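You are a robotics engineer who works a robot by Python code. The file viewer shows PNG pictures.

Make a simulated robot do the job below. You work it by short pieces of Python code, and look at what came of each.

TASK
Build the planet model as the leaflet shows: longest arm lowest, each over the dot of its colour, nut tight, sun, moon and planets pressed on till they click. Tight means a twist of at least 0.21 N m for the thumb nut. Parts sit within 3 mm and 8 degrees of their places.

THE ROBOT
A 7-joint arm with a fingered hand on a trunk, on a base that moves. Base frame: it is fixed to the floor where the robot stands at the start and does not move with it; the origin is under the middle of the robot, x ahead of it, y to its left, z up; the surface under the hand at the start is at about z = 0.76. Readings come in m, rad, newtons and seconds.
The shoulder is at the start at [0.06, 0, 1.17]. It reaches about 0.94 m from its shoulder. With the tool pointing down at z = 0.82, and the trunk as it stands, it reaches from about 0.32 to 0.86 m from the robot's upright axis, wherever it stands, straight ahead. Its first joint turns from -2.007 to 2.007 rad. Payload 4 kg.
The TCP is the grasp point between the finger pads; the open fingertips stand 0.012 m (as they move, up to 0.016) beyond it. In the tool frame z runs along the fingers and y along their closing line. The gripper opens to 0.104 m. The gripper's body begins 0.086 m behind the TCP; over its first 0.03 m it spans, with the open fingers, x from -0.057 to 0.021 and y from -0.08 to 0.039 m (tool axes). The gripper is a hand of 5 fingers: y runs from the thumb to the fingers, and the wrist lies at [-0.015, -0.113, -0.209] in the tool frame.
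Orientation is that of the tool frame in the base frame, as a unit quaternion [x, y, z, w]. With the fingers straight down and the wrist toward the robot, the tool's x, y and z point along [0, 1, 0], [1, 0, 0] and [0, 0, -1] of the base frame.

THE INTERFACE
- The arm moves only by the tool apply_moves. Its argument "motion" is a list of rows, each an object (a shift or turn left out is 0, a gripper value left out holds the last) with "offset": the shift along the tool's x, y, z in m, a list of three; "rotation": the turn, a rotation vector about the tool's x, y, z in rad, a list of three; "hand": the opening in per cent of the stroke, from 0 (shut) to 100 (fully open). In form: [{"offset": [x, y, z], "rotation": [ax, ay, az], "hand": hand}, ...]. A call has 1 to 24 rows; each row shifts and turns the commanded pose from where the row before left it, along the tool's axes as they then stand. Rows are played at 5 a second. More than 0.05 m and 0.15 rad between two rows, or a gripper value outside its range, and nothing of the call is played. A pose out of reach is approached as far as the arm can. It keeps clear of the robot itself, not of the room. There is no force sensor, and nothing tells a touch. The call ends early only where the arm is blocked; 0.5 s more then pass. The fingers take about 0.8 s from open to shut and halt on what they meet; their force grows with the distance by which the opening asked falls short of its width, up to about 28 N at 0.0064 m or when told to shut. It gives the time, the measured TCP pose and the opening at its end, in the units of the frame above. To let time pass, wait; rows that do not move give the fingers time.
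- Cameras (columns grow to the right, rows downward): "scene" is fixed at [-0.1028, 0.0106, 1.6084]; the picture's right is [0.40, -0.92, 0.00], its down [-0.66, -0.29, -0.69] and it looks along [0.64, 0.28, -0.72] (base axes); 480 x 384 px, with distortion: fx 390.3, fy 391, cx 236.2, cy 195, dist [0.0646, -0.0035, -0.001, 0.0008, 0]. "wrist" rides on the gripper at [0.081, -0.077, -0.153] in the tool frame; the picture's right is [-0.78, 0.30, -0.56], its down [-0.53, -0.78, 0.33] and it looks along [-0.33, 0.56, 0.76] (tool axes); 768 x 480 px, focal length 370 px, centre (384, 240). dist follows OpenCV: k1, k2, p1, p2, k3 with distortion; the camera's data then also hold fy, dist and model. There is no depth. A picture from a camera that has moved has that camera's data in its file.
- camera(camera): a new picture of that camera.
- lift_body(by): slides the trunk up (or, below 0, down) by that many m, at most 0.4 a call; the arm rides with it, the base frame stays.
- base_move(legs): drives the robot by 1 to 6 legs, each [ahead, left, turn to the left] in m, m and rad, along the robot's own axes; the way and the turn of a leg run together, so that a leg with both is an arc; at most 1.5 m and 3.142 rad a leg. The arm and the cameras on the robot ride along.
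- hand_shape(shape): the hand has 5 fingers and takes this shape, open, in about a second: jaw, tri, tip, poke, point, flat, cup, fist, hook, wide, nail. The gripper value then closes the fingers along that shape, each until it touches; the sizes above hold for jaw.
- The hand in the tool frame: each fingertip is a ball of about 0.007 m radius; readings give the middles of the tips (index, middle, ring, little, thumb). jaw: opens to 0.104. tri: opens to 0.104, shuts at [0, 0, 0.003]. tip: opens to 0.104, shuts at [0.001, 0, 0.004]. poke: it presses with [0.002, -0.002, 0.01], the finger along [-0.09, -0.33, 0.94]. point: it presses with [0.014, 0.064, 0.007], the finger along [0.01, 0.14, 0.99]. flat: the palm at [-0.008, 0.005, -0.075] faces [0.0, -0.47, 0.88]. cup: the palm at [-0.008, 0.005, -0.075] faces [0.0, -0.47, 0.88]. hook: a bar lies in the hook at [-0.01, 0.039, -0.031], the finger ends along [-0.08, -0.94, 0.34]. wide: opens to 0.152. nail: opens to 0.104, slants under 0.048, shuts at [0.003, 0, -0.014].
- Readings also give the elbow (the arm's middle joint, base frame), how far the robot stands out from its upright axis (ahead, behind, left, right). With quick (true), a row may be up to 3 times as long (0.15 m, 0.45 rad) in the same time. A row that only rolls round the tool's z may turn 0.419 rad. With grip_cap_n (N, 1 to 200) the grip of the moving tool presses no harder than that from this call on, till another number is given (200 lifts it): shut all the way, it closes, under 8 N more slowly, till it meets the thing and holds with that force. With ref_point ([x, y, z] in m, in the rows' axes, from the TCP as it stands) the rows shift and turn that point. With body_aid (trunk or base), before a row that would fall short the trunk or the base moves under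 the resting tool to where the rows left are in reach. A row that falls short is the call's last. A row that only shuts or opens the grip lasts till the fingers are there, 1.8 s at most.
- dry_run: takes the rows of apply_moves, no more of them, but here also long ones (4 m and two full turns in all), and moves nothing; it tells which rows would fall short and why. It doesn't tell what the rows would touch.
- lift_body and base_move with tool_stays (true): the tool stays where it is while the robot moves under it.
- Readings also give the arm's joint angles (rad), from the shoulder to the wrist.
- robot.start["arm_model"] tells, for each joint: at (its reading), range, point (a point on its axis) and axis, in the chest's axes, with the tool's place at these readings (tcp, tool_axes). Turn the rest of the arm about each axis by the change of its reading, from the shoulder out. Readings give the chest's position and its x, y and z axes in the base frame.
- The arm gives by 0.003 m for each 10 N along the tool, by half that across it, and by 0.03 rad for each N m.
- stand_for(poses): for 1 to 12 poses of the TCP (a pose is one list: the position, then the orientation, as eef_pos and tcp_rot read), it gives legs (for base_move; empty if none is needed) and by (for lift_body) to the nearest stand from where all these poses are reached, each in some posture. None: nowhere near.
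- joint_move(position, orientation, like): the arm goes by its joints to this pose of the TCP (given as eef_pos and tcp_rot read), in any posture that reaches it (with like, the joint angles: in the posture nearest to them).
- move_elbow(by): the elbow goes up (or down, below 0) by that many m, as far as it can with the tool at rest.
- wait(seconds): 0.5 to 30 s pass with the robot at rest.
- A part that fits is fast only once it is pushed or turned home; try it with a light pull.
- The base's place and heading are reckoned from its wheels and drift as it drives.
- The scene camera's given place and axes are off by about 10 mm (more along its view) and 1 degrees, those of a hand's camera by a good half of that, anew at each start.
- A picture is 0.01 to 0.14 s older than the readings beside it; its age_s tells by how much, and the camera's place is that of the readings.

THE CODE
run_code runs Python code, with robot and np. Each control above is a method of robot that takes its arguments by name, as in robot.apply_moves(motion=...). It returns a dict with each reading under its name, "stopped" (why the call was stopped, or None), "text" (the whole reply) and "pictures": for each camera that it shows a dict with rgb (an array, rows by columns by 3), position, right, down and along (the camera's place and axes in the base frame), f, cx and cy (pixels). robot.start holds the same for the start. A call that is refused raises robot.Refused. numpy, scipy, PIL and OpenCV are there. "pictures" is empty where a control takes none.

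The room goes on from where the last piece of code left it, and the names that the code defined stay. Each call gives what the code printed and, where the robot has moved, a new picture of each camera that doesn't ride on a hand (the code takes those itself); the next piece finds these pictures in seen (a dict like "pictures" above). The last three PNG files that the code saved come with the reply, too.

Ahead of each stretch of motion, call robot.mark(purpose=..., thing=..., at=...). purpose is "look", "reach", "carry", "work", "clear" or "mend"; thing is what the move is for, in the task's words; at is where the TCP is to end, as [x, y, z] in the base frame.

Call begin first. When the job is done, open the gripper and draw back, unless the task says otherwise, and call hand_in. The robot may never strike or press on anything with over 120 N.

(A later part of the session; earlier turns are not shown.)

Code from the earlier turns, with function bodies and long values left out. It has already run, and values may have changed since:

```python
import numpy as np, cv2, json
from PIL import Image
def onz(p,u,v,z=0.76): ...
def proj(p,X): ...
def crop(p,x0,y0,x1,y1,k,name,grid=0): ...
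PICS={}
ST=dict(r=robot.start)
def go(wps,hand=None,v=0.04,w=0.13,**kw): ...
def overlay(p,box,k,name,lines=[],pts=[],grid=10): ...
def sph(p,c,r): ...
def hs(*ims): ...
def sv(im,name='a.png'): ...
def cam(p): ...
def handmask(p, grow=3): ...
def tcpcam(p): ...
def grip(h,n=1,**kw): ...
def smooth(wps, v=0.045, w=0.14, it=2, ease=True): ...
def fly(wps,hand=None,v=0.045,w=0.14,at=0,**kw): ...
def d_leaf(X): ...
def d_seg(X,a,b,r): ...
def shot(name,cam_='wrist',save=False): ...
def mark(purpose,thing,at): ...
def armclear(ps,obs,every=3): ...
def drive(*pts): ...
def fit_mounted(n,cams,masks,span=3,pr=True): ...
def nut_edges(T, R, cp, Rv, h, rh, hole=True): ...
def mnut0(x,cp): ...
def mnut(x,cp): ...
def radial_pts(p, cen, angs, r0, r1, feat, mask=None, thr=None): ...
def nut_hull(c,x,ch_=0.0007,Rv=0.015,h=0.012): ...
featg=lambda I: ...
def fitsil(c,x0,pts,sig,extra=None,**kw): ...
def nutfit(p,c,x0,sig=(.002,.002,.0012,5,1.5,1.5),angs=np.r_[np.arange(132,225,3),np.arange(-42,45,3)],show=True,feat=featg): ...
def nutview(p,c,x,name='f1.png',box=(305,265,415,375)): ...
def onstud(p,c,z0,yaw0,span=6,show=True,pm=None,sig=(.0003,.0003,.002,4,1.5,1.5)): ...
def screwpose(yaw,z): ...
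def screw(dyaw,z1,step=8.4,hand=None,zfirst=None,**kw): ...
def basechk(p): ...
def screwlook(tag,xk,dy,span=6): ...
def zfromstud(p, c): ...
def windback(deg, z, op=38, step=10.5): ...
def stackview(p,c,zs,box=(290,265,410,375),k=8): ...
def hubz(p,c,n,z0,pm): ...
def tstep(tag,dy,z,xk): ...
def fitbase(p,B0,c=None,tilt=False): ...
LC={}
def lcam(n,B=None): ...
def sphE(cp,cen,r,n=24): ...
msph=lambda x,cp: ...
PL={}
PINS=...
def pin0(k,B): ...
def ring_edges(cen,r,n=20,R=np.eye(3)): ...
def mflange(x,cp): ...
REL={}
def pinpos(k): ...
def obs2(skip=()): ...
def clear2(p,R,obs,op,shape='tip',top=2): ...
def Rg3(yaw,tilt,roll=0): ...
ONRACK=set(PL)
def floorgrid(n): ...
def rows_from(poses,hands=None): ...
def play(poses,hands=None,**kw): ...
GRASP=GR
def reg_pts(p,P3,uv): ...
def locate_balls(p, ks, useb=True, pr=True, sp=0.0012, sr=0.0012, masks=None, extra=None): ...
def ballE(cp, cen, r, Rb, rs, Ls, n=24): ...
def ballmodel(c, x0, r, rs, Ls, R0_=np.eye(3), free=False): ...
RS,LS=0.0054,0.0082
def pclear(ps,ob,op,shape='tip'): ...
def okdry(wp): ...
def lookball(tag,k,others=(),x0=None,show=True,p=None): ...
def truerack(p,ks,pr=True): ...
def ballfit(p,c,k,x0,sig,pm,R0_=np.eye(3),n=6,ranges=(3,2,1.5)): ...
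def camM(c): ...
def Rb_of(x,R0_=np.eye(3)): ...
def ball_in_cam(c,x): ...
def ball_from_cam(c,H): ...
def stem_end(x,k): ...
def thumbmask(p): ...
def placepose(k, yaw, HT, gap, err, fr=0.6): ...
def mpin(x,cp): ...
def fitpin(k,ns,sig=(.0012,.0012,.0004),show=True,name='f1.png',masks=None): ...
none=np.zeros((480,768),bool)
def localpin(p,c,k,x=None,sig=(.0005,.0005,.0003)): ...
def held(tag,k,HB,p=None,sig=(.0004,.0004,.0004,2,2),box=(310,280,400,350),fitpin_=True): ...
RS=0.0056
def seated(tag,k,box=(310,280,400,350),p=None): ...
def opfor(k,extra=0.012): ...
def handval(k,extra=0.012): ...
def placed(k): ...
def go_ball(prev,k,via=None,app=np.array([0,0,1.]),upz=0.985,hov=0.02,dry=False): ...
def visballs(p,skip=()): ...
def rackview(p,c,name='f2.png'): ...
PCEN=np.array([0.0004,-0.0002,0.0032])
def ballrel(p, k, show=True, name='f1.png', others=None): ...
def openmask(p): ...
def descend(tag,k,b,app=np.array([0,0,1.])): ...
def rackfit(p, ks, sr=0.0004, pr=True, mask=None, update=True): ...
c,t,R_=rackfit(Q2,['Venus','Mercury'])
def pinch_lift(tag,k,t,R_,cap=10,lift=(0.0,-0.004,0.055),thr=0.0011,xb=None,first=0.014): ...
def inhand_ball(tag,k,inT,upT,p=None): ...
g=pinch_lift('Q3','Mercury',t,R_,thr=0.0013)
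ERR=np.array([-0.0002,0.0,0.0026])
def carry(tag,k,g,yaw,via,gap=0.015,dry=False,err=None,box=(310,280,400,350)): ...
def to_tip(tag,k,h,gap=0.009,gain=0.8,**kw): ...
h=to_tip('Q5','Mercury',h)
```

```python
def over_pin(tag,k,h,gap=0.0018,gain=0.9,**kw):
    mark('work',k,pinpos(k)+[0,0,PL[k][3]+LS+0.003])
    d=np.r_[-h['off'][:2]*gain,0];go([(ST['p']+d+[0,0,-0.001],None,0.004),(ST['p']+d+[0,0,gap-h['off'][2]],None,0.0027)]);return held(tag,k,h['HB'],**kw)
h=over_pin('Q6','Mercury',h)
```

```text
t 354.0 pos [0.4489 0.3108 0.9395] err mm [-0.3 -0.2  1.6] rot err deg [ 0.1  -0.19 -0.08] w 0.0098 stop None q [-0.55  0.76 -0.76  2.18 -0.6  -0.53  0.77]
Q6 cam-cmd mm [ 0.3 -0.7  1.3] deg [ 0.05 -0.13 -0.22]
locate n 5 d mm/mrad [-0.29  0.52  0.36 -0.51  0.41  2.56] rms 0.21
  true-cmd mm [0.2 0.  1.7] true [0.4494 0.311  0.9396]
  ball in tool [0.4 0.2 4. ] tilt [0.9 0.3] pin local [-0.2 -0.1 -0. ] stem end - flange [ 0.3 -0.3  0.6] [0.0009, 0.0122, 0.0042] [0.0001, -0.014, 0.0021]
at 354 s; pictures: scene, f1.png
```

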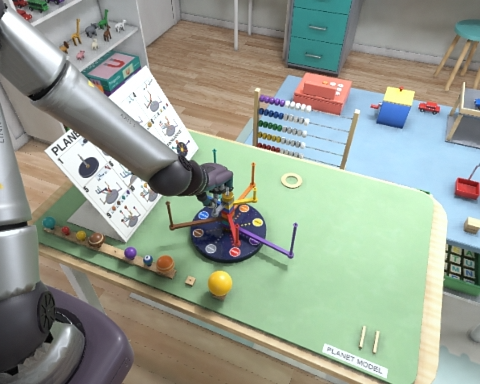

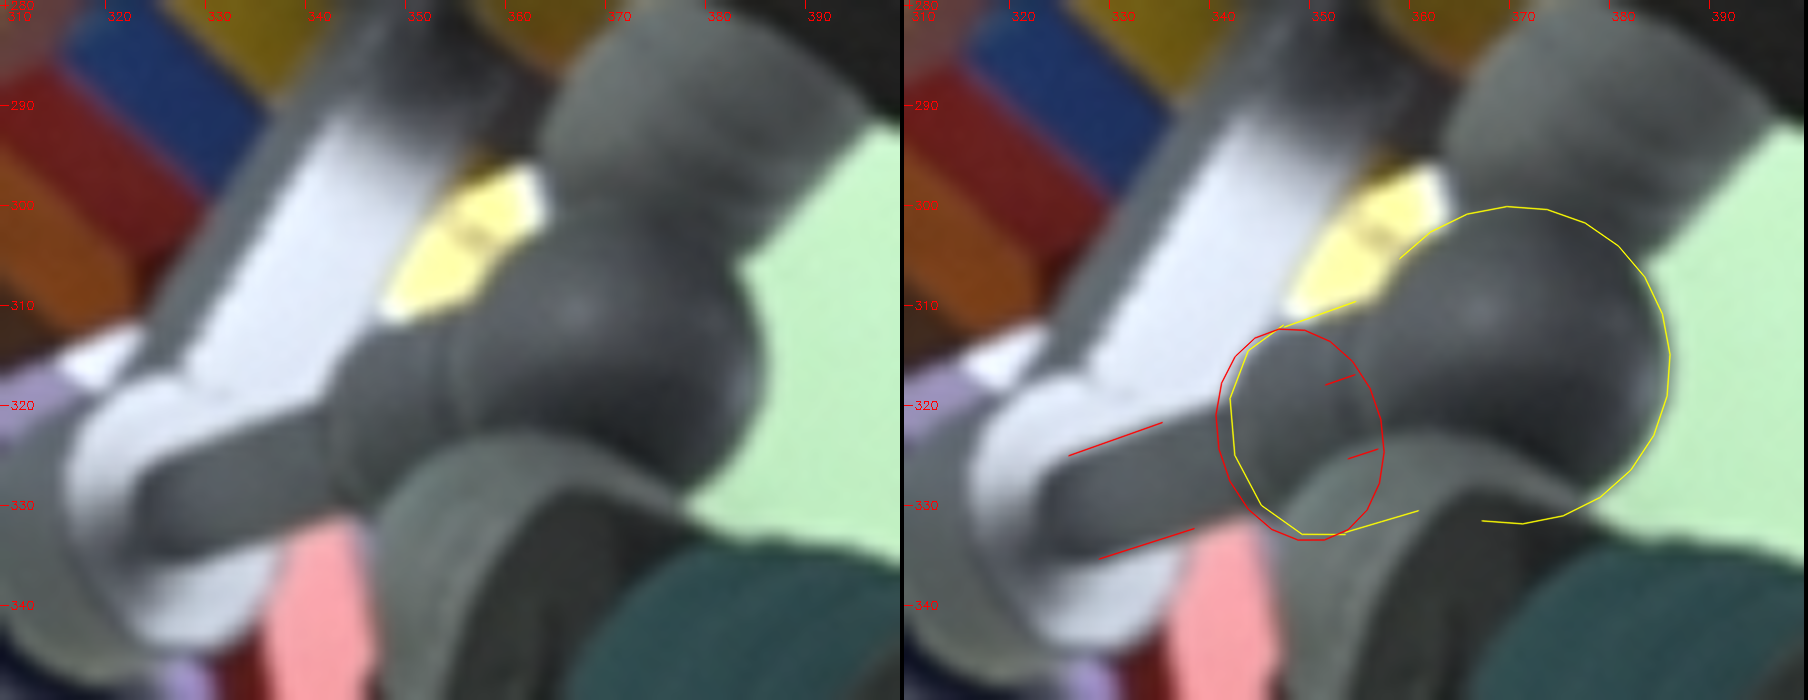

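```python
def press(tag,k,h,over=0.0033,**kw):
    d=np.r_[-h['off'][:2]*0.4,-(max(h['off'][2],0)+over)];go([(ST['p']+d,None,0.002)]);return held(tag,k,h['HB'],sig=(.0008,.0008,.0008,3,3),**kw)
def pull(tag,k,h,free,up=0.0027,cap=2,**kw):
    dz=max(0.001,h['err'][2]-free)
    play([(ST['p']+[0,0,dz],ST['R']),(ST['p']+[0,0,dz+up/2],ST['R']),(ST['p']+[0,0,dz+up],ST['R'])],[0,None,None],grip_cap_n=cap)
    return seated(tag,k,**kw)
h=press('Q7','Mercury',h,over=0.0036);import shutil;shutil.copy('f1.png','f2.png')
xs=pull('Q8','Mercury',h,0.0022)
sv(np.vstack([np.array(Image.open('f2.png')),np.array(Image.open('f1.png'))]),'f1.png');import os;os.remove('f2.png')
```

```text
t 355.0 pos [0.45   0.3101 0.9364] err mm [ 0.9 -1.1  2.7] rot err deg [ 0.11 -0.2  -0.24] w 0.0117 stop None q [-0.54  0.77 -0.75  2.17 -0.59 -0.54  0.77]
Q7 cam-cmd mm [ 0.7 -1.   2.4] deg [ 0.1  -0.25 -0.24]
locate n 4 d mm/mrad [-0.16  0.44  0.71 -0.24  0.26  0.83] rms 0.1
  true-cmd mm [ 0.6 -0.5  3.1] true [0.4497 0.3107 0.9368]
  ball in tool [-0.2  0.5  3.6] tilt [ 0.2 -0.3] pin local [-0.2 -0.2  0. ] stem end - flange [ 1.  -1.3 -1.7] [0.0009, 0.0122, 0.0042] [0.0001, -0.014, 0.0021]
t 356.1 pos [0.4472 0.31   0.9387] err mm [-1.9 -1.2  1.3] rot err deg [ 0.03 -0.29 -0.4 ] w 0.0102 stop None q [-0.55  0.76 -0.75  2.18 -0.59 -0.53  0.76]
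Q8 cam-cmd mm [-0.5 -1.1  1.6] deg [ 0.03 -0.1  -0.19]
locate n 5 d mm/mrad [ 0.22  0.77 -0.52 -0.23  0.32  1.86] rms 0.21
  true-cmd mm [-0.2 -0.2  1.1] true [0.4489 0.3109 0.9384]
  gap mm 0.5 ball in tool [0.9 0.5 2.9] [0.001, 0.0133, 0.0048] [-0.0003, -0.0141, 0.0031]
at 356 s; pictures: scene, f1.png
```

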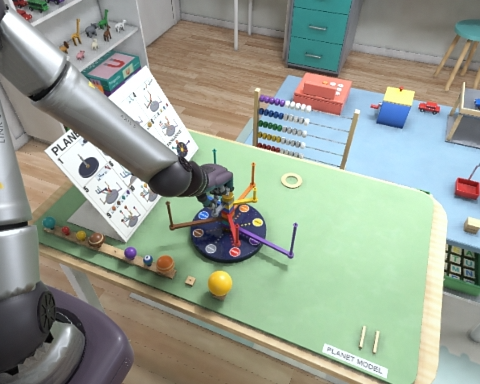

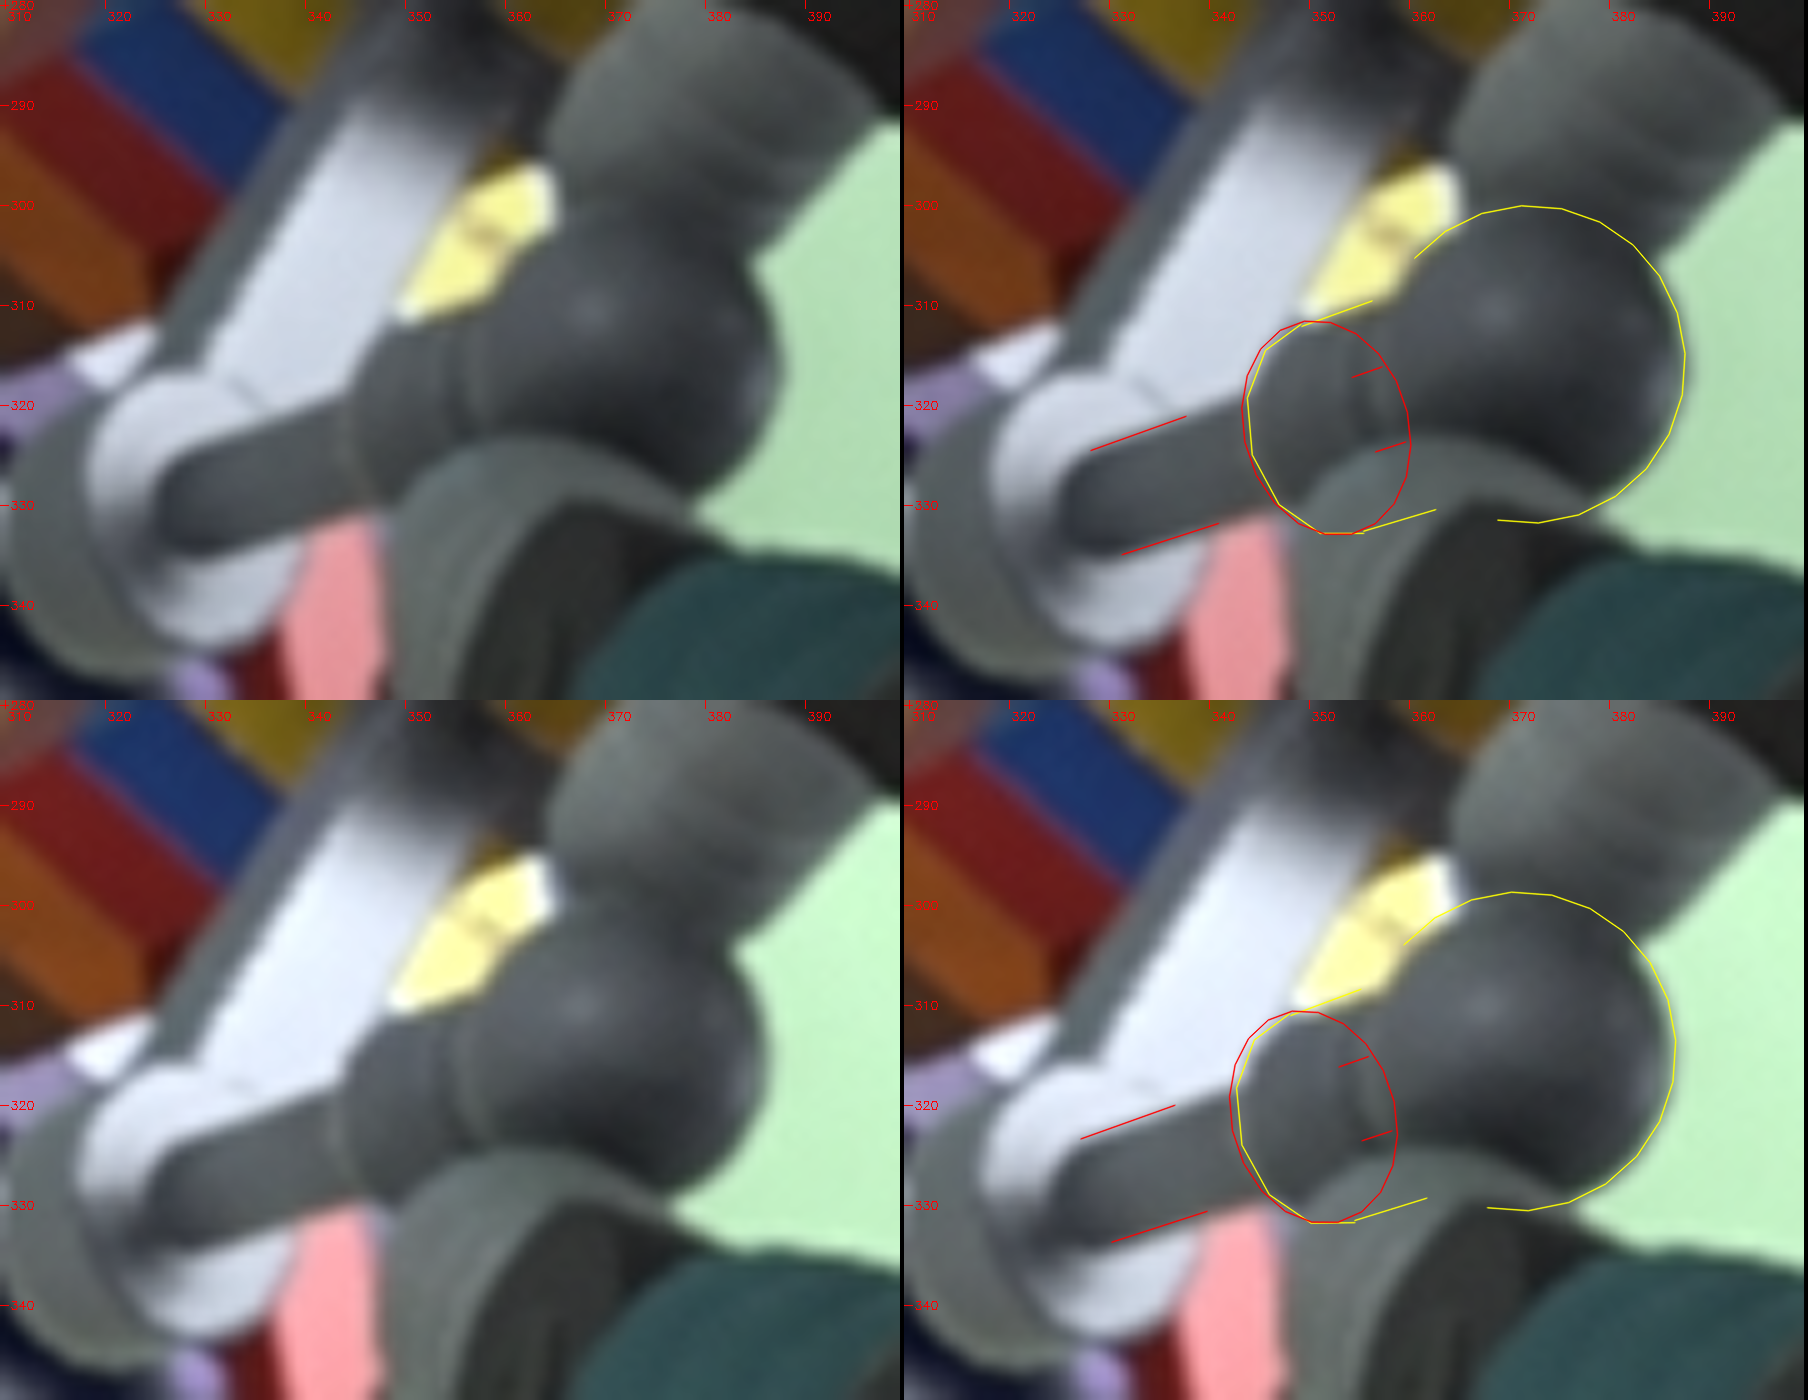

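```python
def go_ball2(prev,k,wps,hov,upz=0.985,dry=False,minc=5):
    placed(prev);Rg=Rg3(*GRASP[k]);pg=PL[k][:3]-Rg@PCEN-ERR
    wp=[(np.r_[ST['p'][:2],upz],None)]+[(np.array(a,float) if np.abs(a).max()>0.2 else pg+a,Rg) for a in wps]+[(pg+hov,Rg)]
    ps=smooth(wp);op=max(opfor(k),opfor(prev));ob=obs2();cl=pclear([(a+ERR,b) for a,b in ps[1:]],ob,op);ob.pop(k);ob.pop('strip')
    print(len(ps),cl,armclear(ps+[(pg,Rg)],ob),'down',[clear2(pg+ERR+np.array(hov)*f,Rg,ob,opfor(k),top=1) for f in (1,.5,0)],'lift',clear2(pg+ERR+[0,0,0.012],Rg,ob,opfor(k)-0.016,top=1))
    okdry(wp+[(pg,Rg)])
    if dry: return
    assert cl[0][0]>=minc
    mark('clear',prev,np.r_[ST['p'][:2],upz]);grip(handval(prev))
    mark('reach',k,pg);hands=[None]*len(ps);hands[min(3,len(ps)-1)]=handval(k);play(ps,hands)
for gr in ((10,-32,5),(5,-32,8),(0,-30,10)):
    GRASP['Venus']=gr
    go_ball2('Mercury','Venus',[(0.36,0.42,1.01),(0.262,0.56,0.93),(-0.06,0.028,0.05)],np.array([0,0.014,0.025]),dry=True)
```

```text
14 [(15, 'thumb', 'Venus', 12), (22, 'index', 'Venus', 11), (38, 'index', 'Venus', 10)] ([(130, 'leaf', 14), (143, 'leaf', 12)], 'joint margin', np.float64(0.02), array([-1.72,  1.4 , -0.76,  1.76, -0.32,  0.36,  1.41])) down [[(24, 'body', 'leaf')], [(24, 'body', 'leaf')], [(17, 'thumb', 'table')]] lift [(18, 'body', 'leaf')]
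14 [(15, 'thumb', 'Venus', 12), (22, 'index', 'Venus', 11), (38, 'index', 'Venus', 10)] ([(137, 'leaf', 14), (149, 'leaf', 12)], 'joint margin', np.float64(0.02), array([-1.72,  1.42, -0.75,  1.71, -0.31,  0.46,  1.49])) down [[(22, 'body', 'leaf')], [(22, 'body', 'leaf')], [(15, 'thumb', 'table')]] lift [(17, 'body', 'leaf')]
14 [(15, 'thumb', 'Venus', 12), (22, 'index', 'Venus', 11), (38, 'index', 'Venus', 10)] ([(137, 'leaf', 14), (148, 'Uranus', 14)], 'joint margin', np.float64(0.02), array([-1.72,  1.43, -0.76,  1.69, -0.26,  0.51,  1.53])) down [[(20, 'body', 'leaf')], [(20, 'body', 'leaf')], [(14, 'thumb', 'table')]] lift [(14, 'curl', 'leaf')]
at 356 s; pictures: scene
```

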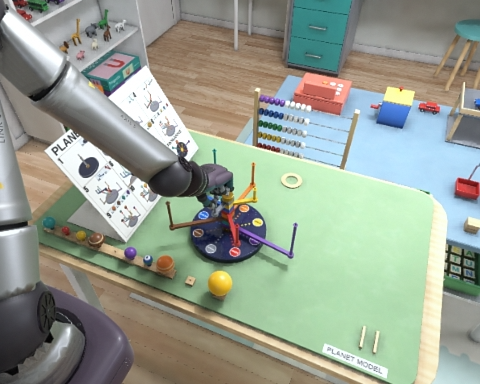

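```python
GRASP['Venus']=(10,-32,5);APPV=np.array([0,0.014,0.025])
go_ball2('Mercury','Venus',[(0.36,0.42,1.01),(0.262,0.56,0.93),(-0.06,0.028,0.05)],APPV)
V1=shot('V1');print(visballs(V1),ST['r']['elbow'],ST['r']['fingertips']);c,t,R_=rackfit(V1,['Venus','Mars','Uranus'],update=False);rackview(V1,c)
```

```text
14 [(15, 'thumb', 'Venus', 12), (22, 'index', 'Venus', 11), (38, 'index', 'Venus', 10)] ([(130, 'leaf', 14), (143, 'leaf', 12)], 'joint margin', np.float64(0.02), array([-1.72,  1.4 , -0.76,  1.76, -0.32,  0.36,  1.41])) down [[(24, 'body', 'leaf')], [(24, 'body', 'leaf')], [(17, 'thumb', 'table')]] lift [(18, 'body', 'leaf')]
t 357.6 pos [0.4471 0.3101 0.9391] err mm [-2.  -1.1  1.7] rot err deg [ 0.03 -0.29 -0.4 ] w 0.0236 stop None q [-0.55  0.76 -0.75  2.18 -0.6  -0.53  0.77]
t 362.2 pos [0.3205 0.652  0.8245] err mm [-2.2 -1.4  1.6] rot err deg [ 0.15  0.01 -0.2 ] w 0.0335 stop None q [-1.29  1.1  -0.22  1.77  1.9  -0.75 -1.16]
V1 cam-cmd mm [-1.6 -1.5  1.9] deg [ 0.03  0.03 -0.22]
['Neptune', 'Venus', 'Earth'] [0.0789, 0.6628, 1.3319] [[-0.0006, 0.0243, 0.0037], [-0.009, -0.0023, -0.0466], [-0.0248, -0.0072, -0.0552], [-0.0363, -0.008, -0.0611], [-0.0003, -0.0258, 0.0029]]
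rackfit d [ 0.1  0.1 -0.1 -1.3 -0.1  0.8] radii {'Venus': np.float64(11.26), 'Mars': np.float64(9.36), 'Uranus': np.float64(15.81)} true-cmd [-1.4 -1.3  2. ]
at 362 s; pictures: scene, f2.png
```

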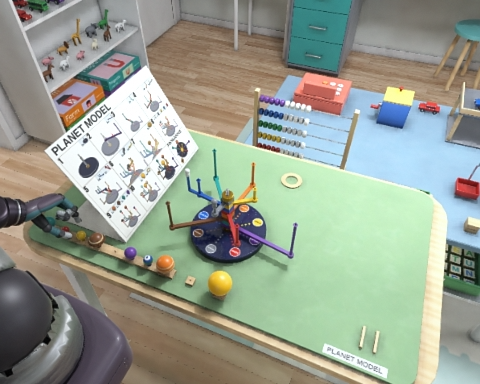

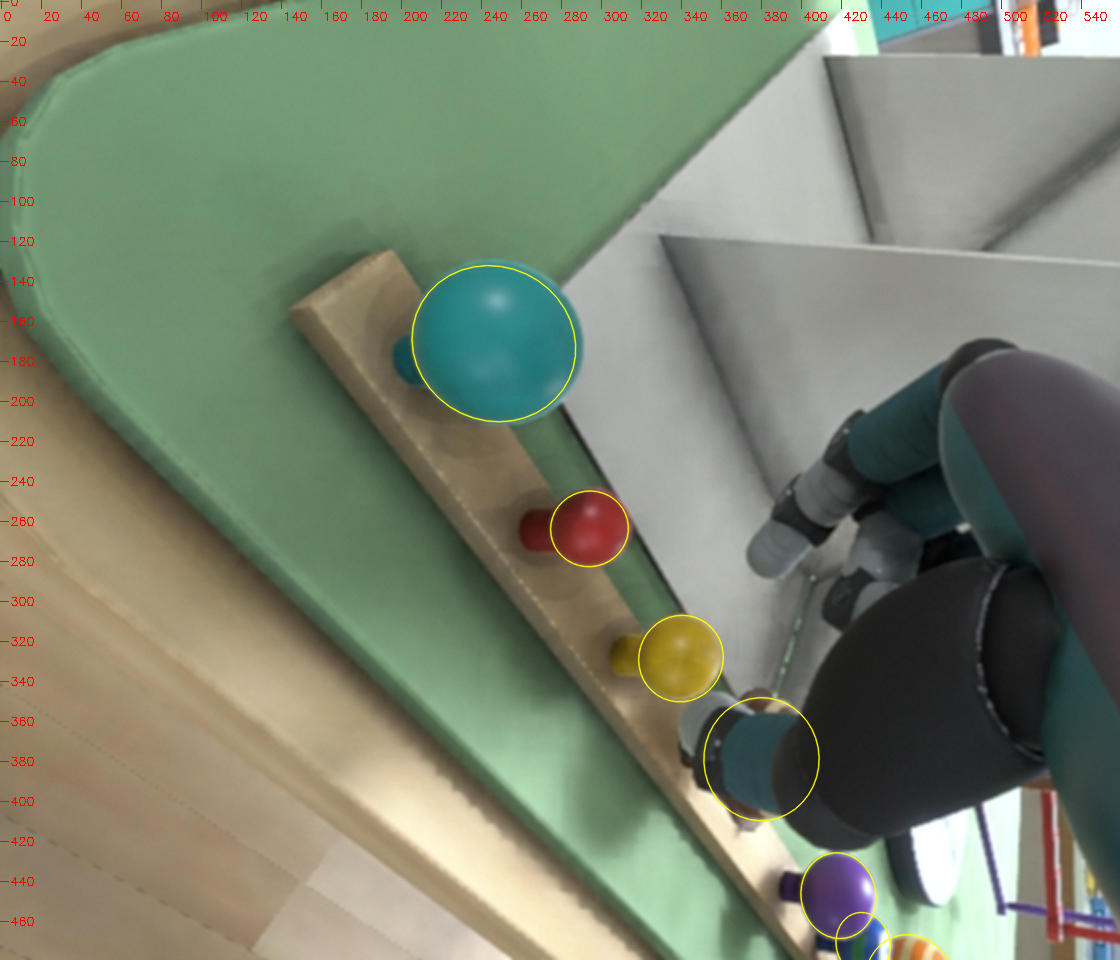

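```python
print('brace corner',onz(c,330,117,0.774))
c,t,R_=rackfit(V1,['Venus','Mars','Uranus','Neptune'])
def down_to(tag,k,p,t,R_,app,ks,bias=(0,0,0)):
    Rg=ST['R'];app=np.array(app)/np.linalg.norm(app);pg=PL[k][:3]-R_@PCEN-(t-p['cp'])-np.array(bias)
    go([(pg+app*0.007,Rg,0.015),(pg,Rg,0.007)])
    p=shot(tag);c,t,R_=rackfit(p,ks,sr=0.0002,update=False);print('ball in tool',(R_.T@(PL[k][:3]-t)*1e3).round(1))
    ft=np.array(p['r']['fingertips']);u=proj(c,PL[k][:3]);w=int(max(55,PL[k][3]*2000+25));b=(int(u[0]-w),int(u[1]-w),int(u[0]+w),int(u[1]+w))
    sv(overlay(c,b,int(400/w),None,[sph(c,PL[k][:3],PL[k][3])],pts=[t+R_@ft[0],t+R_@ft[4]]),'f2.png');return p,c,t,R_
V2,c,t,R_=down_to('V2','Venus',V1,t,R_,APPV,['Venus','Mars','Uranus','Neptune'])
```

```text
brace corner [0.4425 0.7135 0.774 ]
rackfit d [ 0.1 -0.2 -0.2 -1.6  0.   2.9] radii {'Venus': np.float64(11.25), 'Mars': np.float64(9.36), 'Uranus': np.float64(15.85), 'Neptune': np.float64(14.86)} true-cmd [-1.2 -1.5  1.9]
t 363.3 pos [0.3236 0.6396 0.8003] err mm [ 0.1 -1.1  2.1] rot err deg [ 0.24 -0.07 -0.17] w 0.0335 stop None q [-1.29  1.16 -0.24  1.76  1.85 -0.72 -1.08]
V2 cam-cmd mm [0.4 0.2 1.1] deg [-0.03 -0.01  0.01]
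rackfit d [-1.4 -0.3  2.1  2.1  0.   2.2] radii {'Venus': np.float64(11.25), 'Mars': np.float64(9.27), 'Uranus': np.float64(15.77), 'Neptune': np.float64(15.0)} true-cmd [-0.7  0.3  2.9]
ball in tool [-0.6 -1.1  4.8]
at 363 s; pictures: scene, f2.png
```

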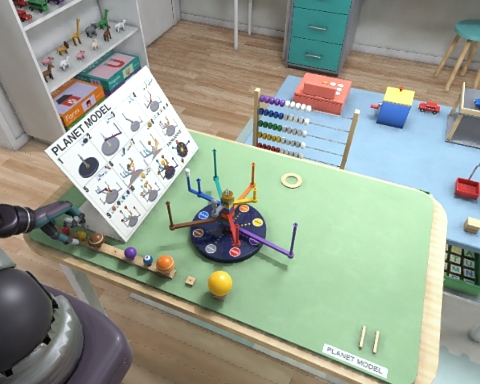

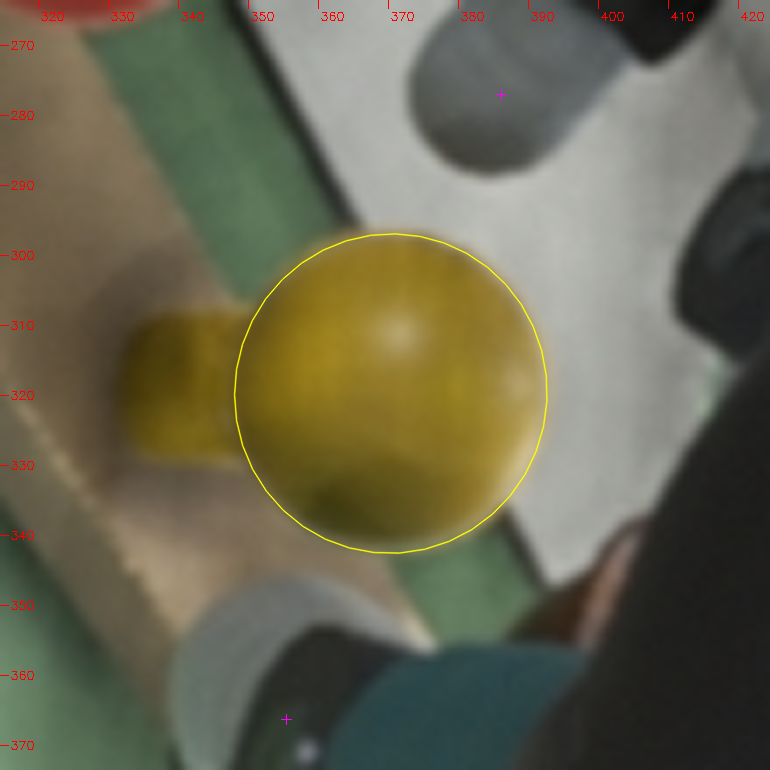

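```python
PL['Venus'][3]=0.0114;PL['Venus'][2]=0.7974
ob=obs2(skip=['Venus']);ob.pop('strip');print(pclear(smooth([(ST['p']+[0,0,0.013],None),(ST['p']+[-0.05,0.016,0.042],None)],v=0.018),ob,0.018))
g=pinch_lift('V3','Venus',t,R_,cap=11,lift=(-0.05,0.016,0.042),first=0.013)
```

```text
[(22, 'thumb', 'Saturn', 0), (24, 'body', 'leaf', 1), (29, 'curl', 'leaf', 2)]
left to go (tool) [-1.  -0.9  1.5]
t 365.0 pos [0.3224 0.6378 0.8   ] err mm [-0.7 -1.3  2.6] rot err deg [ 0.24 -0.07 -0.17] w 0.0209 stop None q [-1.29  1.16 -0.24  1.77  1.85 -0.71 -1.08]
[0.0003, 0.0165, 0.0039] [0.0003, -0.0156, 0.0023]
t 366.8 pos [0.2739 0.6561 0.842 ] err mm [0.7 0.9 2.5] rot err deg [ 0.07 -0.22 -0.06] w 0.0191 stop None q [-1.36  1.03 -0.17  1.85  1.94 -0.82 -1.13]
V3 cam-cmd mm [0.8 0.5 2.1] deg [ 0.07 -0.09 -0.05]
scores [17, 17, 17, 17, 17]
fit [ 0.2757  0.6552  0.8396 -1.4959  3.0289] sd [0.0002 0.0003 0.0002 0.8538 0.8193] med 0.24 40
in tool [ 0.3 -0.3  3.4] -> [0.5 1.5 2.2] tilt [-1.5  3. ] [0.0003, 0.0165, 0.0039] [-0.0001, -0.0151, 0.0033]
at 367 s; pictures: scene, f1.png
```

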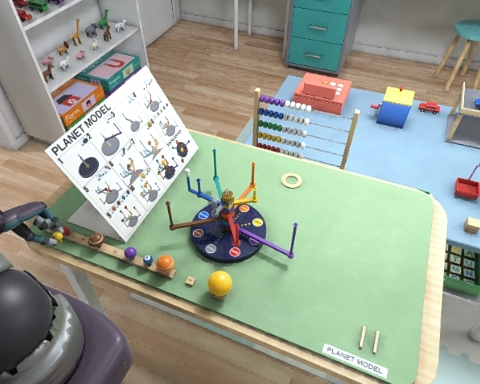

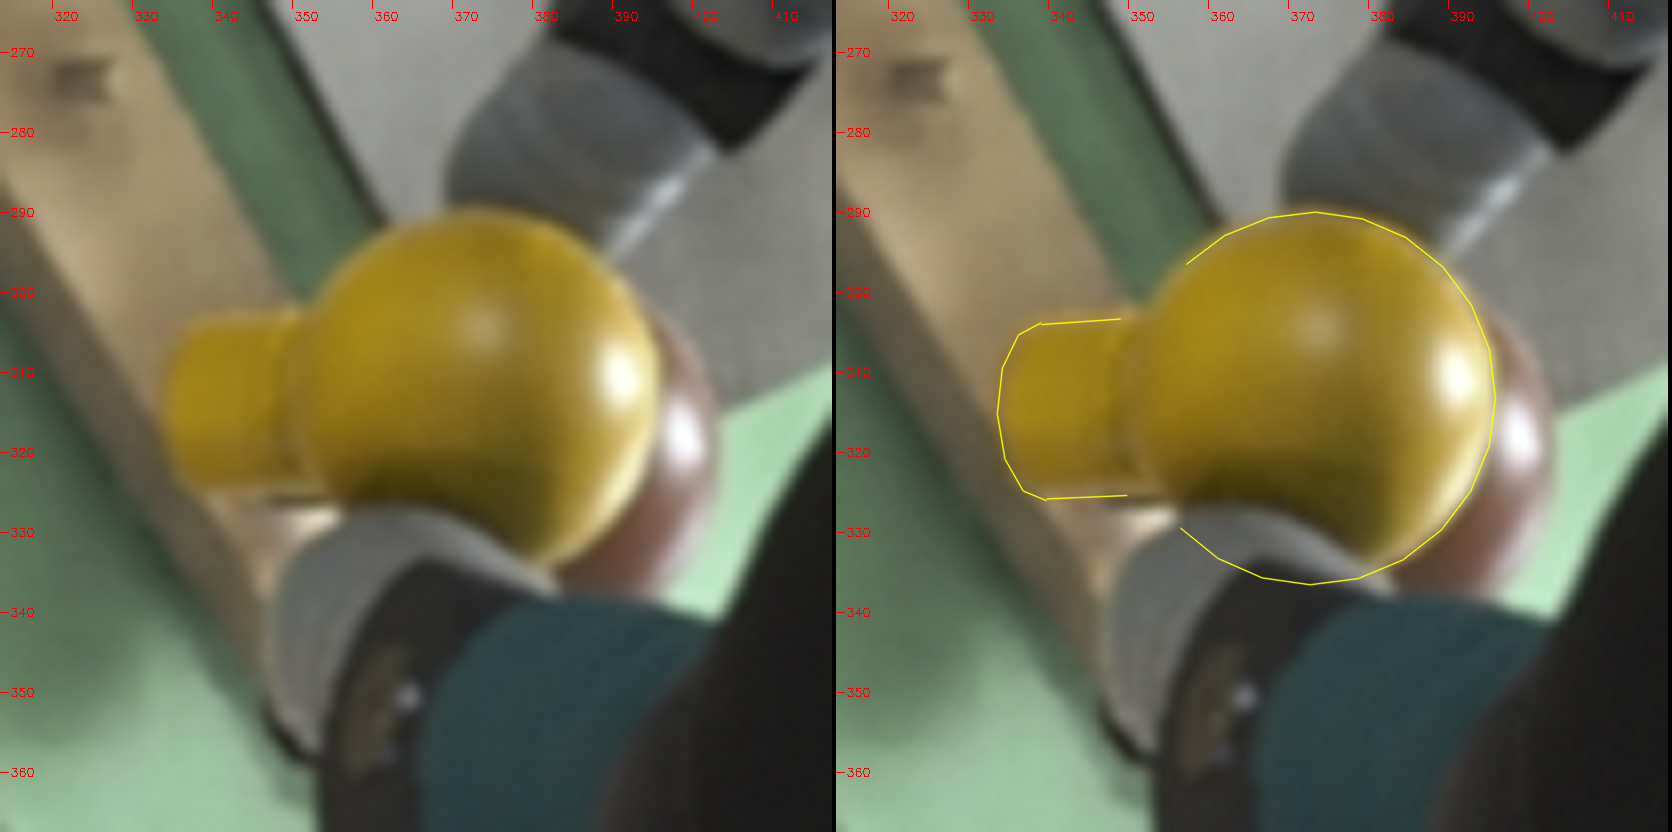

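```python
def seen_in(k,names):
    out=[]
    for n in names:
        c=LC[n];X=pinpos(k)
        if (X-c['position'])@c['along']<0.05: continue
        u=proj(c,X)
        if 15<u[0]<750 and 15<u[1]<465 and not handmask(PICS[n],6)[int(u[1]),int(u[0])]: out.append(n)
    return out
post=['N20','N21','M0','M1','M5','M8','M10','Q4','Q6','Q8']
for k in PINS: print(k,seen_in(k,post))
REL['Venus'][2]=0.9193
ns=seen_in('Venus',post);sv(fitpin('Venus',ns,masks=[none]*len(ns),sig=(.0008,.0008,.0003)),'f2.png')
for yaw in (10,-15,-40): carry('V4','Venus',g,yaw,[((0.262,0.56,0.94),0),((0.37,0.40,1.02),1),((0.50,0.27,1.0),1)],dry=True)
```

```text
Mercury ['N20', 'N21', 'M1', 'M5', 'M8', 'M10', 'Q4']
Venus ['N21', 'M1']
Earth ['N20', 'N21', 'M0', 'Q4', 'Q6', 'Q8']
moon ['N21', 'M0', 'M5', 'Q4', 'Q6', 'Q8']
Mars ['Q4', 'Q6', 'Q8']
Jupiter ['N20', 'N21', 'M1', 'Q4', 'Q6', 'Q8']
Saturn ['M0', 'Q4', 'Q6', 'Q8']
Uranus ['N20', 'N21', 'M0', 'M5', 'M8', 'M10', 'Q4', 'Q6', 'Q8']
Neptune ['N21', 'M5', 'Q4']
scores [30, 30, 30, 30, 30]
fit [0.5397 0.2438 0.9195] sd [0.0001 0.0002 0.0001] med 0.17 47
Venus moved mm [-0.7 -0.1  0.2]
15 [(35, 'thumb', 'stud', 15), (45, 'curl', 'leaf', 0), (48, 'thumb', 'stud', 14)] ([(136, 'Mercury_on', 14), (152, 'Mercury_rod', 14)], 'joint margin', np.float64(0.26), array([-0.08,  0.74, -0.22,  1.91,  0.34, -0.4 , -0.73])) ball (42, 'Mercury_on', 10) open at pin [(38, 'thumb', 'stud'), (42, 'thumb', 'post')]
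15 [(25, 'thumb', 'stud', 15), (40, 'thumb', 'stud', 14), (45, 'curl', 'leaf', 0)] ([(137, 'Mercury_on', 14), (148, 'Saturn_rod', 14)], 'joint margin', np.float64(0.41), array([-0.5 ,  0.91, -0.62,  1.76,  1.67, -0.28, -1.43])) ball (42, 'Mercury_on', 10) open at pin [(26, 'thumb', 'stud'), (32, 'thumb', 'post')]
16 [(26, 'thumb', 'stud', 16), (38, 'thumb', 'stud', 15), (45, 'curl', 'leaf', 0)] ([(130, 'moon_on', 15), (130, 'moon_on', 15)], 'joint margin', np.float64(0.44), array([-0.39,  0.96, -0.44,  1.5 ,  2.27, -0.75, -1.77])) ball (42, 'Mercury_on', 11) open at pin [(22, 'thumb', 'stud'), (27, 'thumb', 'post')]
at 367 s; pictures: scene, f2.png
```

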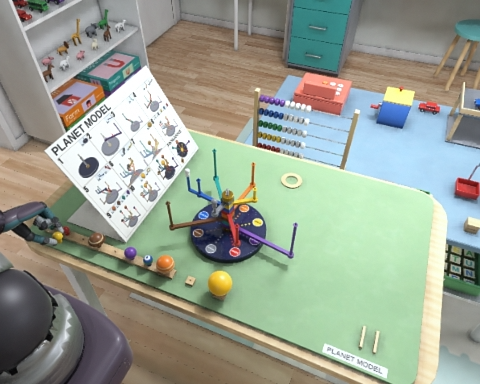

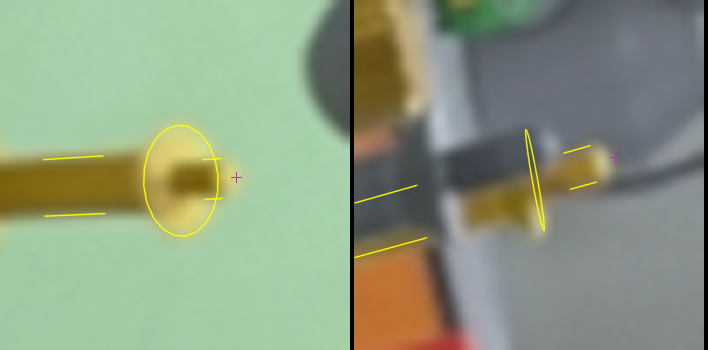

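```python
BOX=(305,275,405,355)
h=carry('V4','Venus',g,-15,[((0.262,0.56,0.94),0),((0.37,0.40,1.02),1),((0.50,0.27,1.0),1)],box=BOX);shutil.copy('f1.png','f2.png')
if np.abs(h['off'][:2]).max()<0.004: h=to_tip('V5','Venus',h,box=BOX)
```

```text
15 [(25, 'thumb', 'stud', 15), (40, 'thumb', 'stud', 14), (45, 'curl', 'leaf', 0)] ([(137, 'Mercury_on', 14), (148, 'Saturn_rod', 14)], 'joint margin', np.float64(0.41), array([-0.5 ,  0.91, -0.62,  1.76,  1.67, -0.28, -1.43])) ball (42, 'Mercury_on', 10) open at pin [(26, 'thumb', 'stud'), (32, 'thumb', 'post')]
t 370.3 pos [0.5369 0.2456 0.9559] err mm [-2.   0.6  2.5] rot err deg [ 0.2  -0.02  0.03] w 0.0191 stop None q [-0.52  0.9  -0.65  1.78  1.66 -0.26 -1.41]
V4 cam-cmd mm [-1.3 -1.   3.2] deg [0.3  0.02 0.07]
locate n 6 d mm/mrad [-1.    1.21  0.09  0.15  0.8   0.92] rms 0.1
  true-cmd mm [-2.2  0.2  3.2] true [0.5367 0.2453 0.9566]
  ball in tool [0.6 1.9 2.2] tilt [0.4 0.8] pin local [ 0.2  0.1 -0. ] stem end - flange [-1.5  0.3 15.6] [0.0003, 0.0165, 0.0039] [-0.0001, -0.0151, 0.0033]
t 371.2 pos [0.5405 0.2455 0.9486] err mm [0.5 0.7 1.8] rot err deg [0.22 0.   0.12] w 0.0191 stop None q [-0.54  0.93 -0.67  1.77  1.66 -0.24 -1.38]
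V5 cam-cmd mm [-0.7  0.5  1.3] deg [0.3  0.09 0.11]
locate n 6 d mm/mrad [ 0.1   0.28  0.79 -0.29  0.54  1.27] rms 0.09
  true-cmd mm [-0.5  0.8  2.1] true [0.5396 0.2455 0.9489]
  ball in tool [0.6 2.  2.2] tilt [0.1 0.9] pin local [ 0.4  0.2 -0.1] stem end - flange [1.2 0.3 8. ] [0.0003, 0.0165, 0.0039] [-0.0001, -0.0151, 0.0033]
at 371 s; pictures: scene, f2.png, f1.png
```

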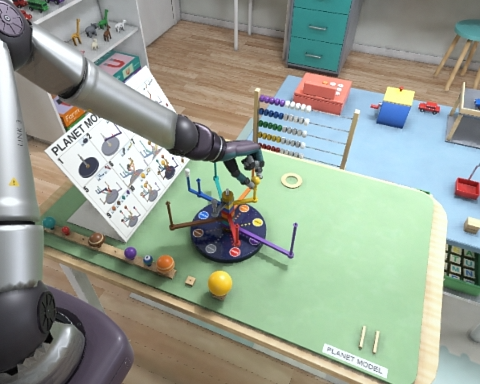

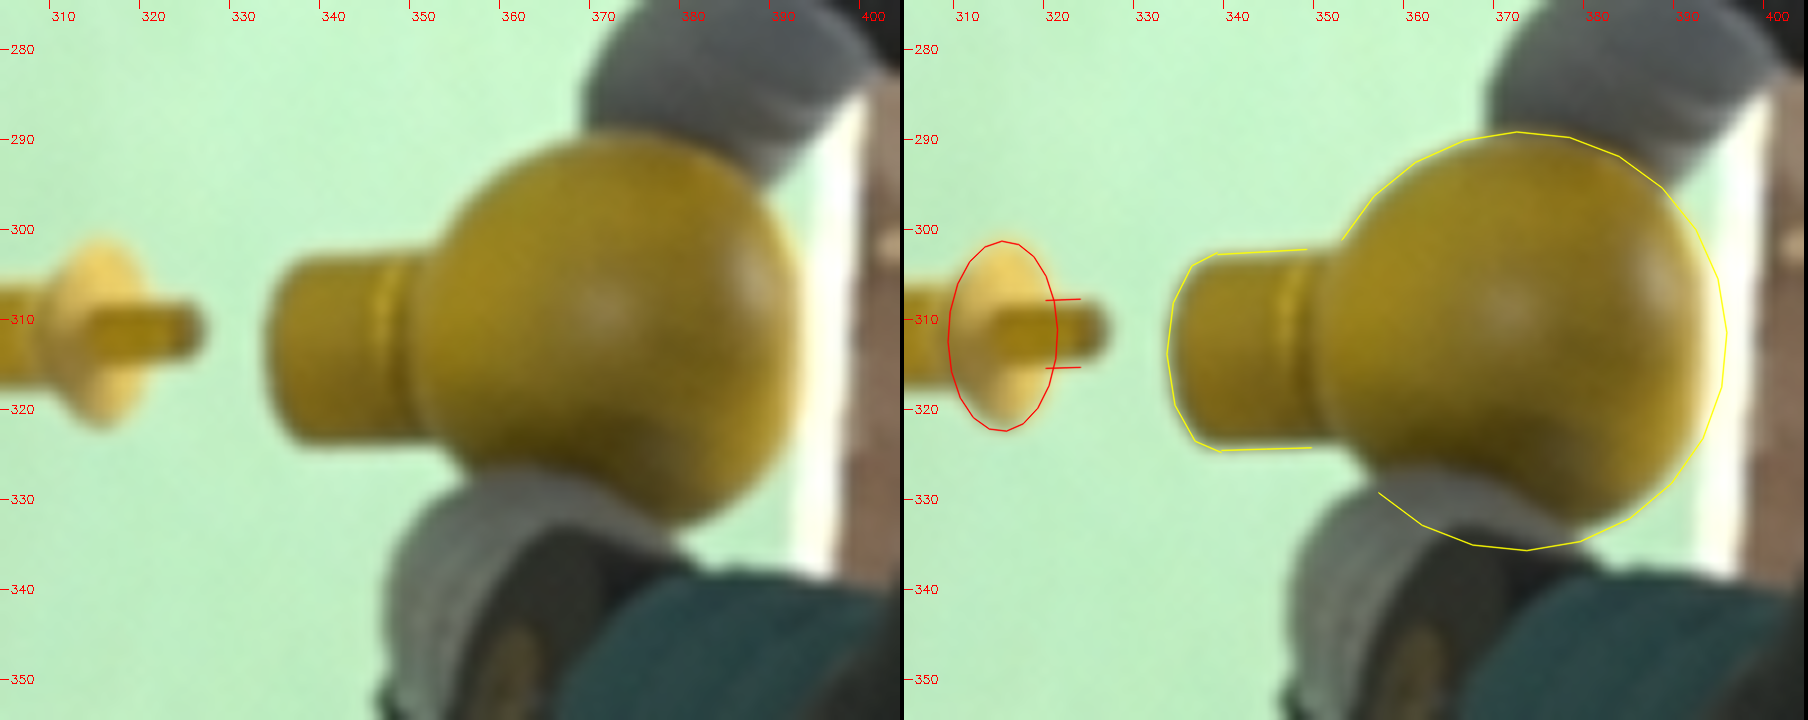

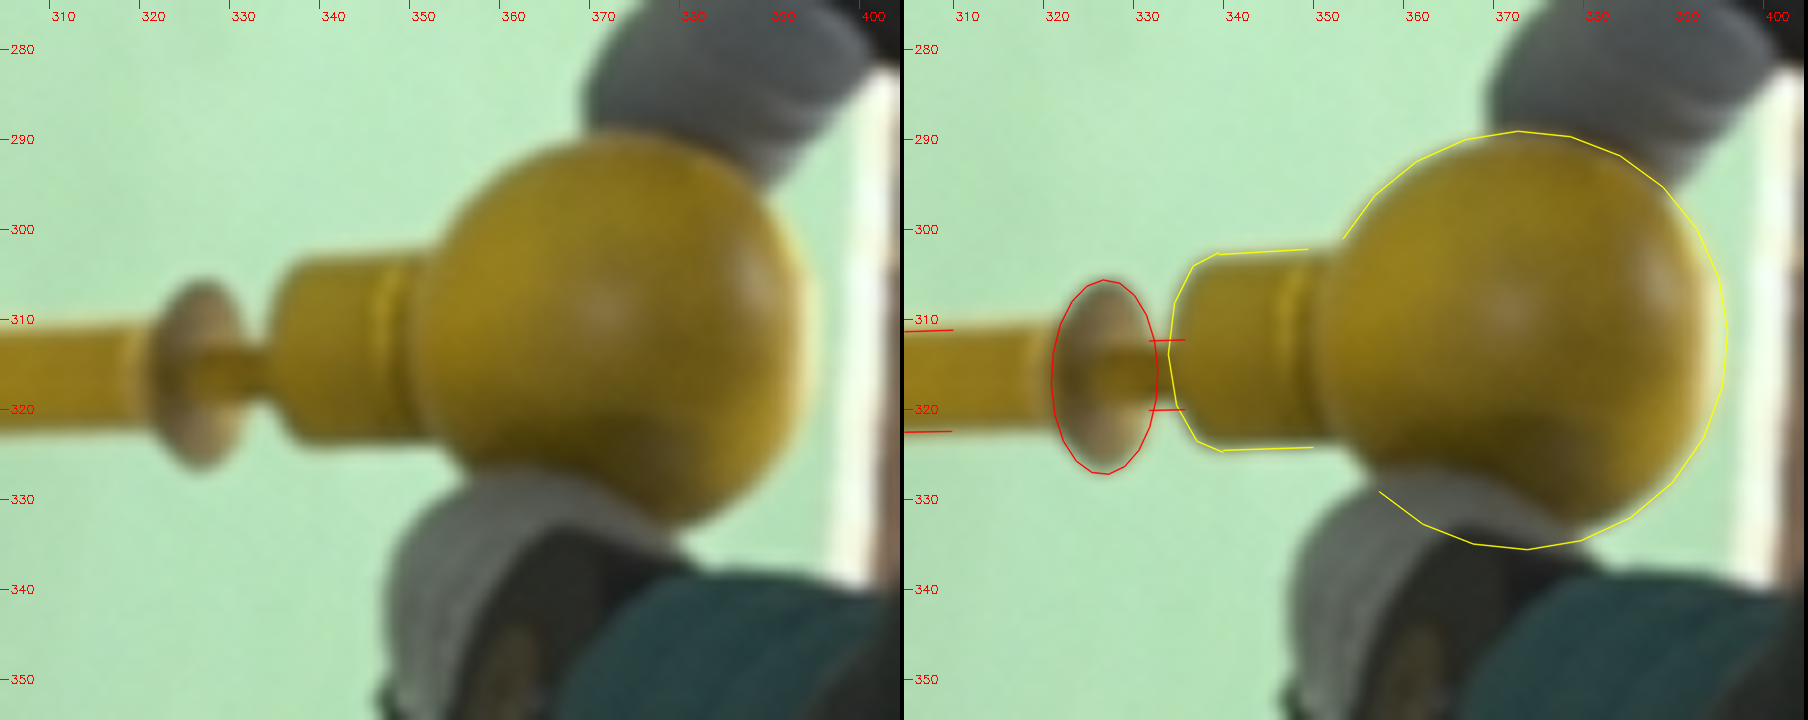

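```python
def over_pin(tag,k,h,gap=0.0018,gain=0.9,**kw):
    mark('work',k,pinpos(k)+[0,0,PL[k][3]+LS+0.003])
    d=np.r_[-h['off'][:2]*gain,0];dz=min(0,0.0083-h['off'][2]);go([(ST['p']+d+[0,0,dz],None,0.004),(ST['p']+d+[0,0,gap-h['off'][2]],None,0.0027)]);return held(tag,k,h['HB'],**kw)
h=over_pin('V6','Venus',h,gain=0.8,box=BOX)
```

```text
t 372.4 pos [0.5379 0.2451 0.9429] err mm [-1.2  0.6  2.3] rot err deg [ 0.29 -0.09  0.14] w 0.0209 stop None q [-0.55  0.95 -0.68  1.77  1.62 -0.23 -1.32]
V6 cam-cmd mm [-0.9 -0.   2.6] deg [ 0.27 -0.12 -0.07]
locate n 6 d mm/mrad [-0.59  0.33  0.39 -0.13  1.58  4.21] rms 0.12
  true-cmd mm [-0.9  0.5  2.9] true [0.5382 0.245  0.9435]
  ball in tool [0.5 1.8 2.3] tilt [0.4 1.4] pin local [0.1 0.  0. ] stem end - flange [-0.3 -0.   2.5] [-0.0004, 0.0167, 0.0029] [-0.0001, -0.0151, 0.0033]
at 372 s; pictures: scene, f1.png
```

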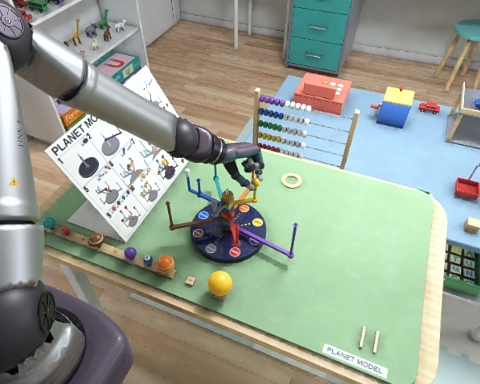

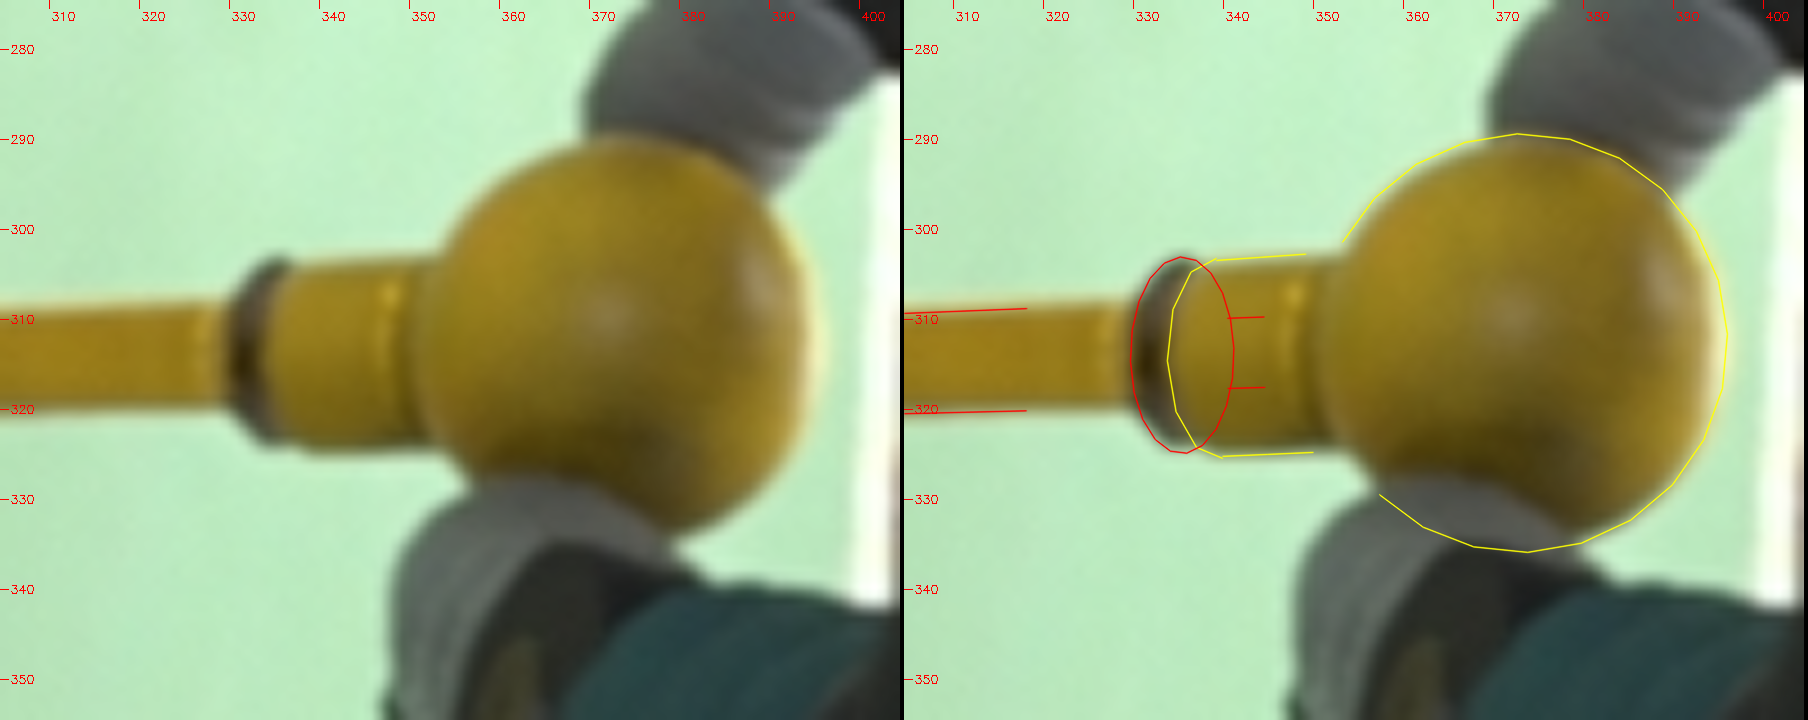

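```python
def stack2():
    sv(np.vstack([np.array(Image.open('f2.png')),np.array(Image.open('f1.png'))]),'f1.png');os.remove('f2.png')
h=press('V7','Venus',h,over=0.0036,box=BOX);shutil.copy('f1.png','f2.png')
if h['off'][2]<0.0006: xs=pull('V8','Venus',h,0.0025,box=BOX);stack2()
```

```text
t 373.4 pos [0.5382 0.2445 0.9393] err mm [-1.  -0.   4.7] rot err deg [ 0.17 -0.13  0.23] w 0.0209 stop None q [-0.55  0.97 -0.69  1.76  1.6  -0.23 -1.29]
V7 cam-cmd mm [-0.5 -0.4  3.7] deg [ 0.15 -0.13  0.1 ]
locate n 6 d mm/mrad [ 0.16  0.35  1.04 -0.22  0.75  1.48] rms 0.09
  true-cmd mm [-0.2  0.   4.8] true [0.5391 0.2445 0.9393]
  ball in tool [-0.3  1.6  2.2] tilt [-0.5 -0.1] pin local [0.3 0.1 0. ] stem end - flange [ 0.5 -1.4 -1.3] [-0.0004, 0.0167, 0.0029] [-0.0011, -0.0151, 0.002]
t 374.6 pos [0.538  0.2453 0.9403] err mm [-1.2  0.8  0.8] rot err deg [ 0.35 -0.18  0.17] w 0.0186 stop None q [-0.54  0.96 -0.68  1.77  1.61 -0.23 -1.31]
V8 cam-cmd mm [-0.4 -1.1  0.2] deg [0.22 0.06 0.1 ]
locate n 6 d mm/mrad [-0.17  1.65  1.5  -0.04  0.69  1.15] rms 0.09
  true-cmd mm [-0.4  0.6  1.7] true [0.5389 0.2451 0.9412]
  gap mm -1.0 ball in tool [0.8 0.9 3.3] [-0.0002, 0.0184, 0.0039] [-0.0003, -0.0169, 0.0033]
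at 375 s; pictures: scene, f1.png
```

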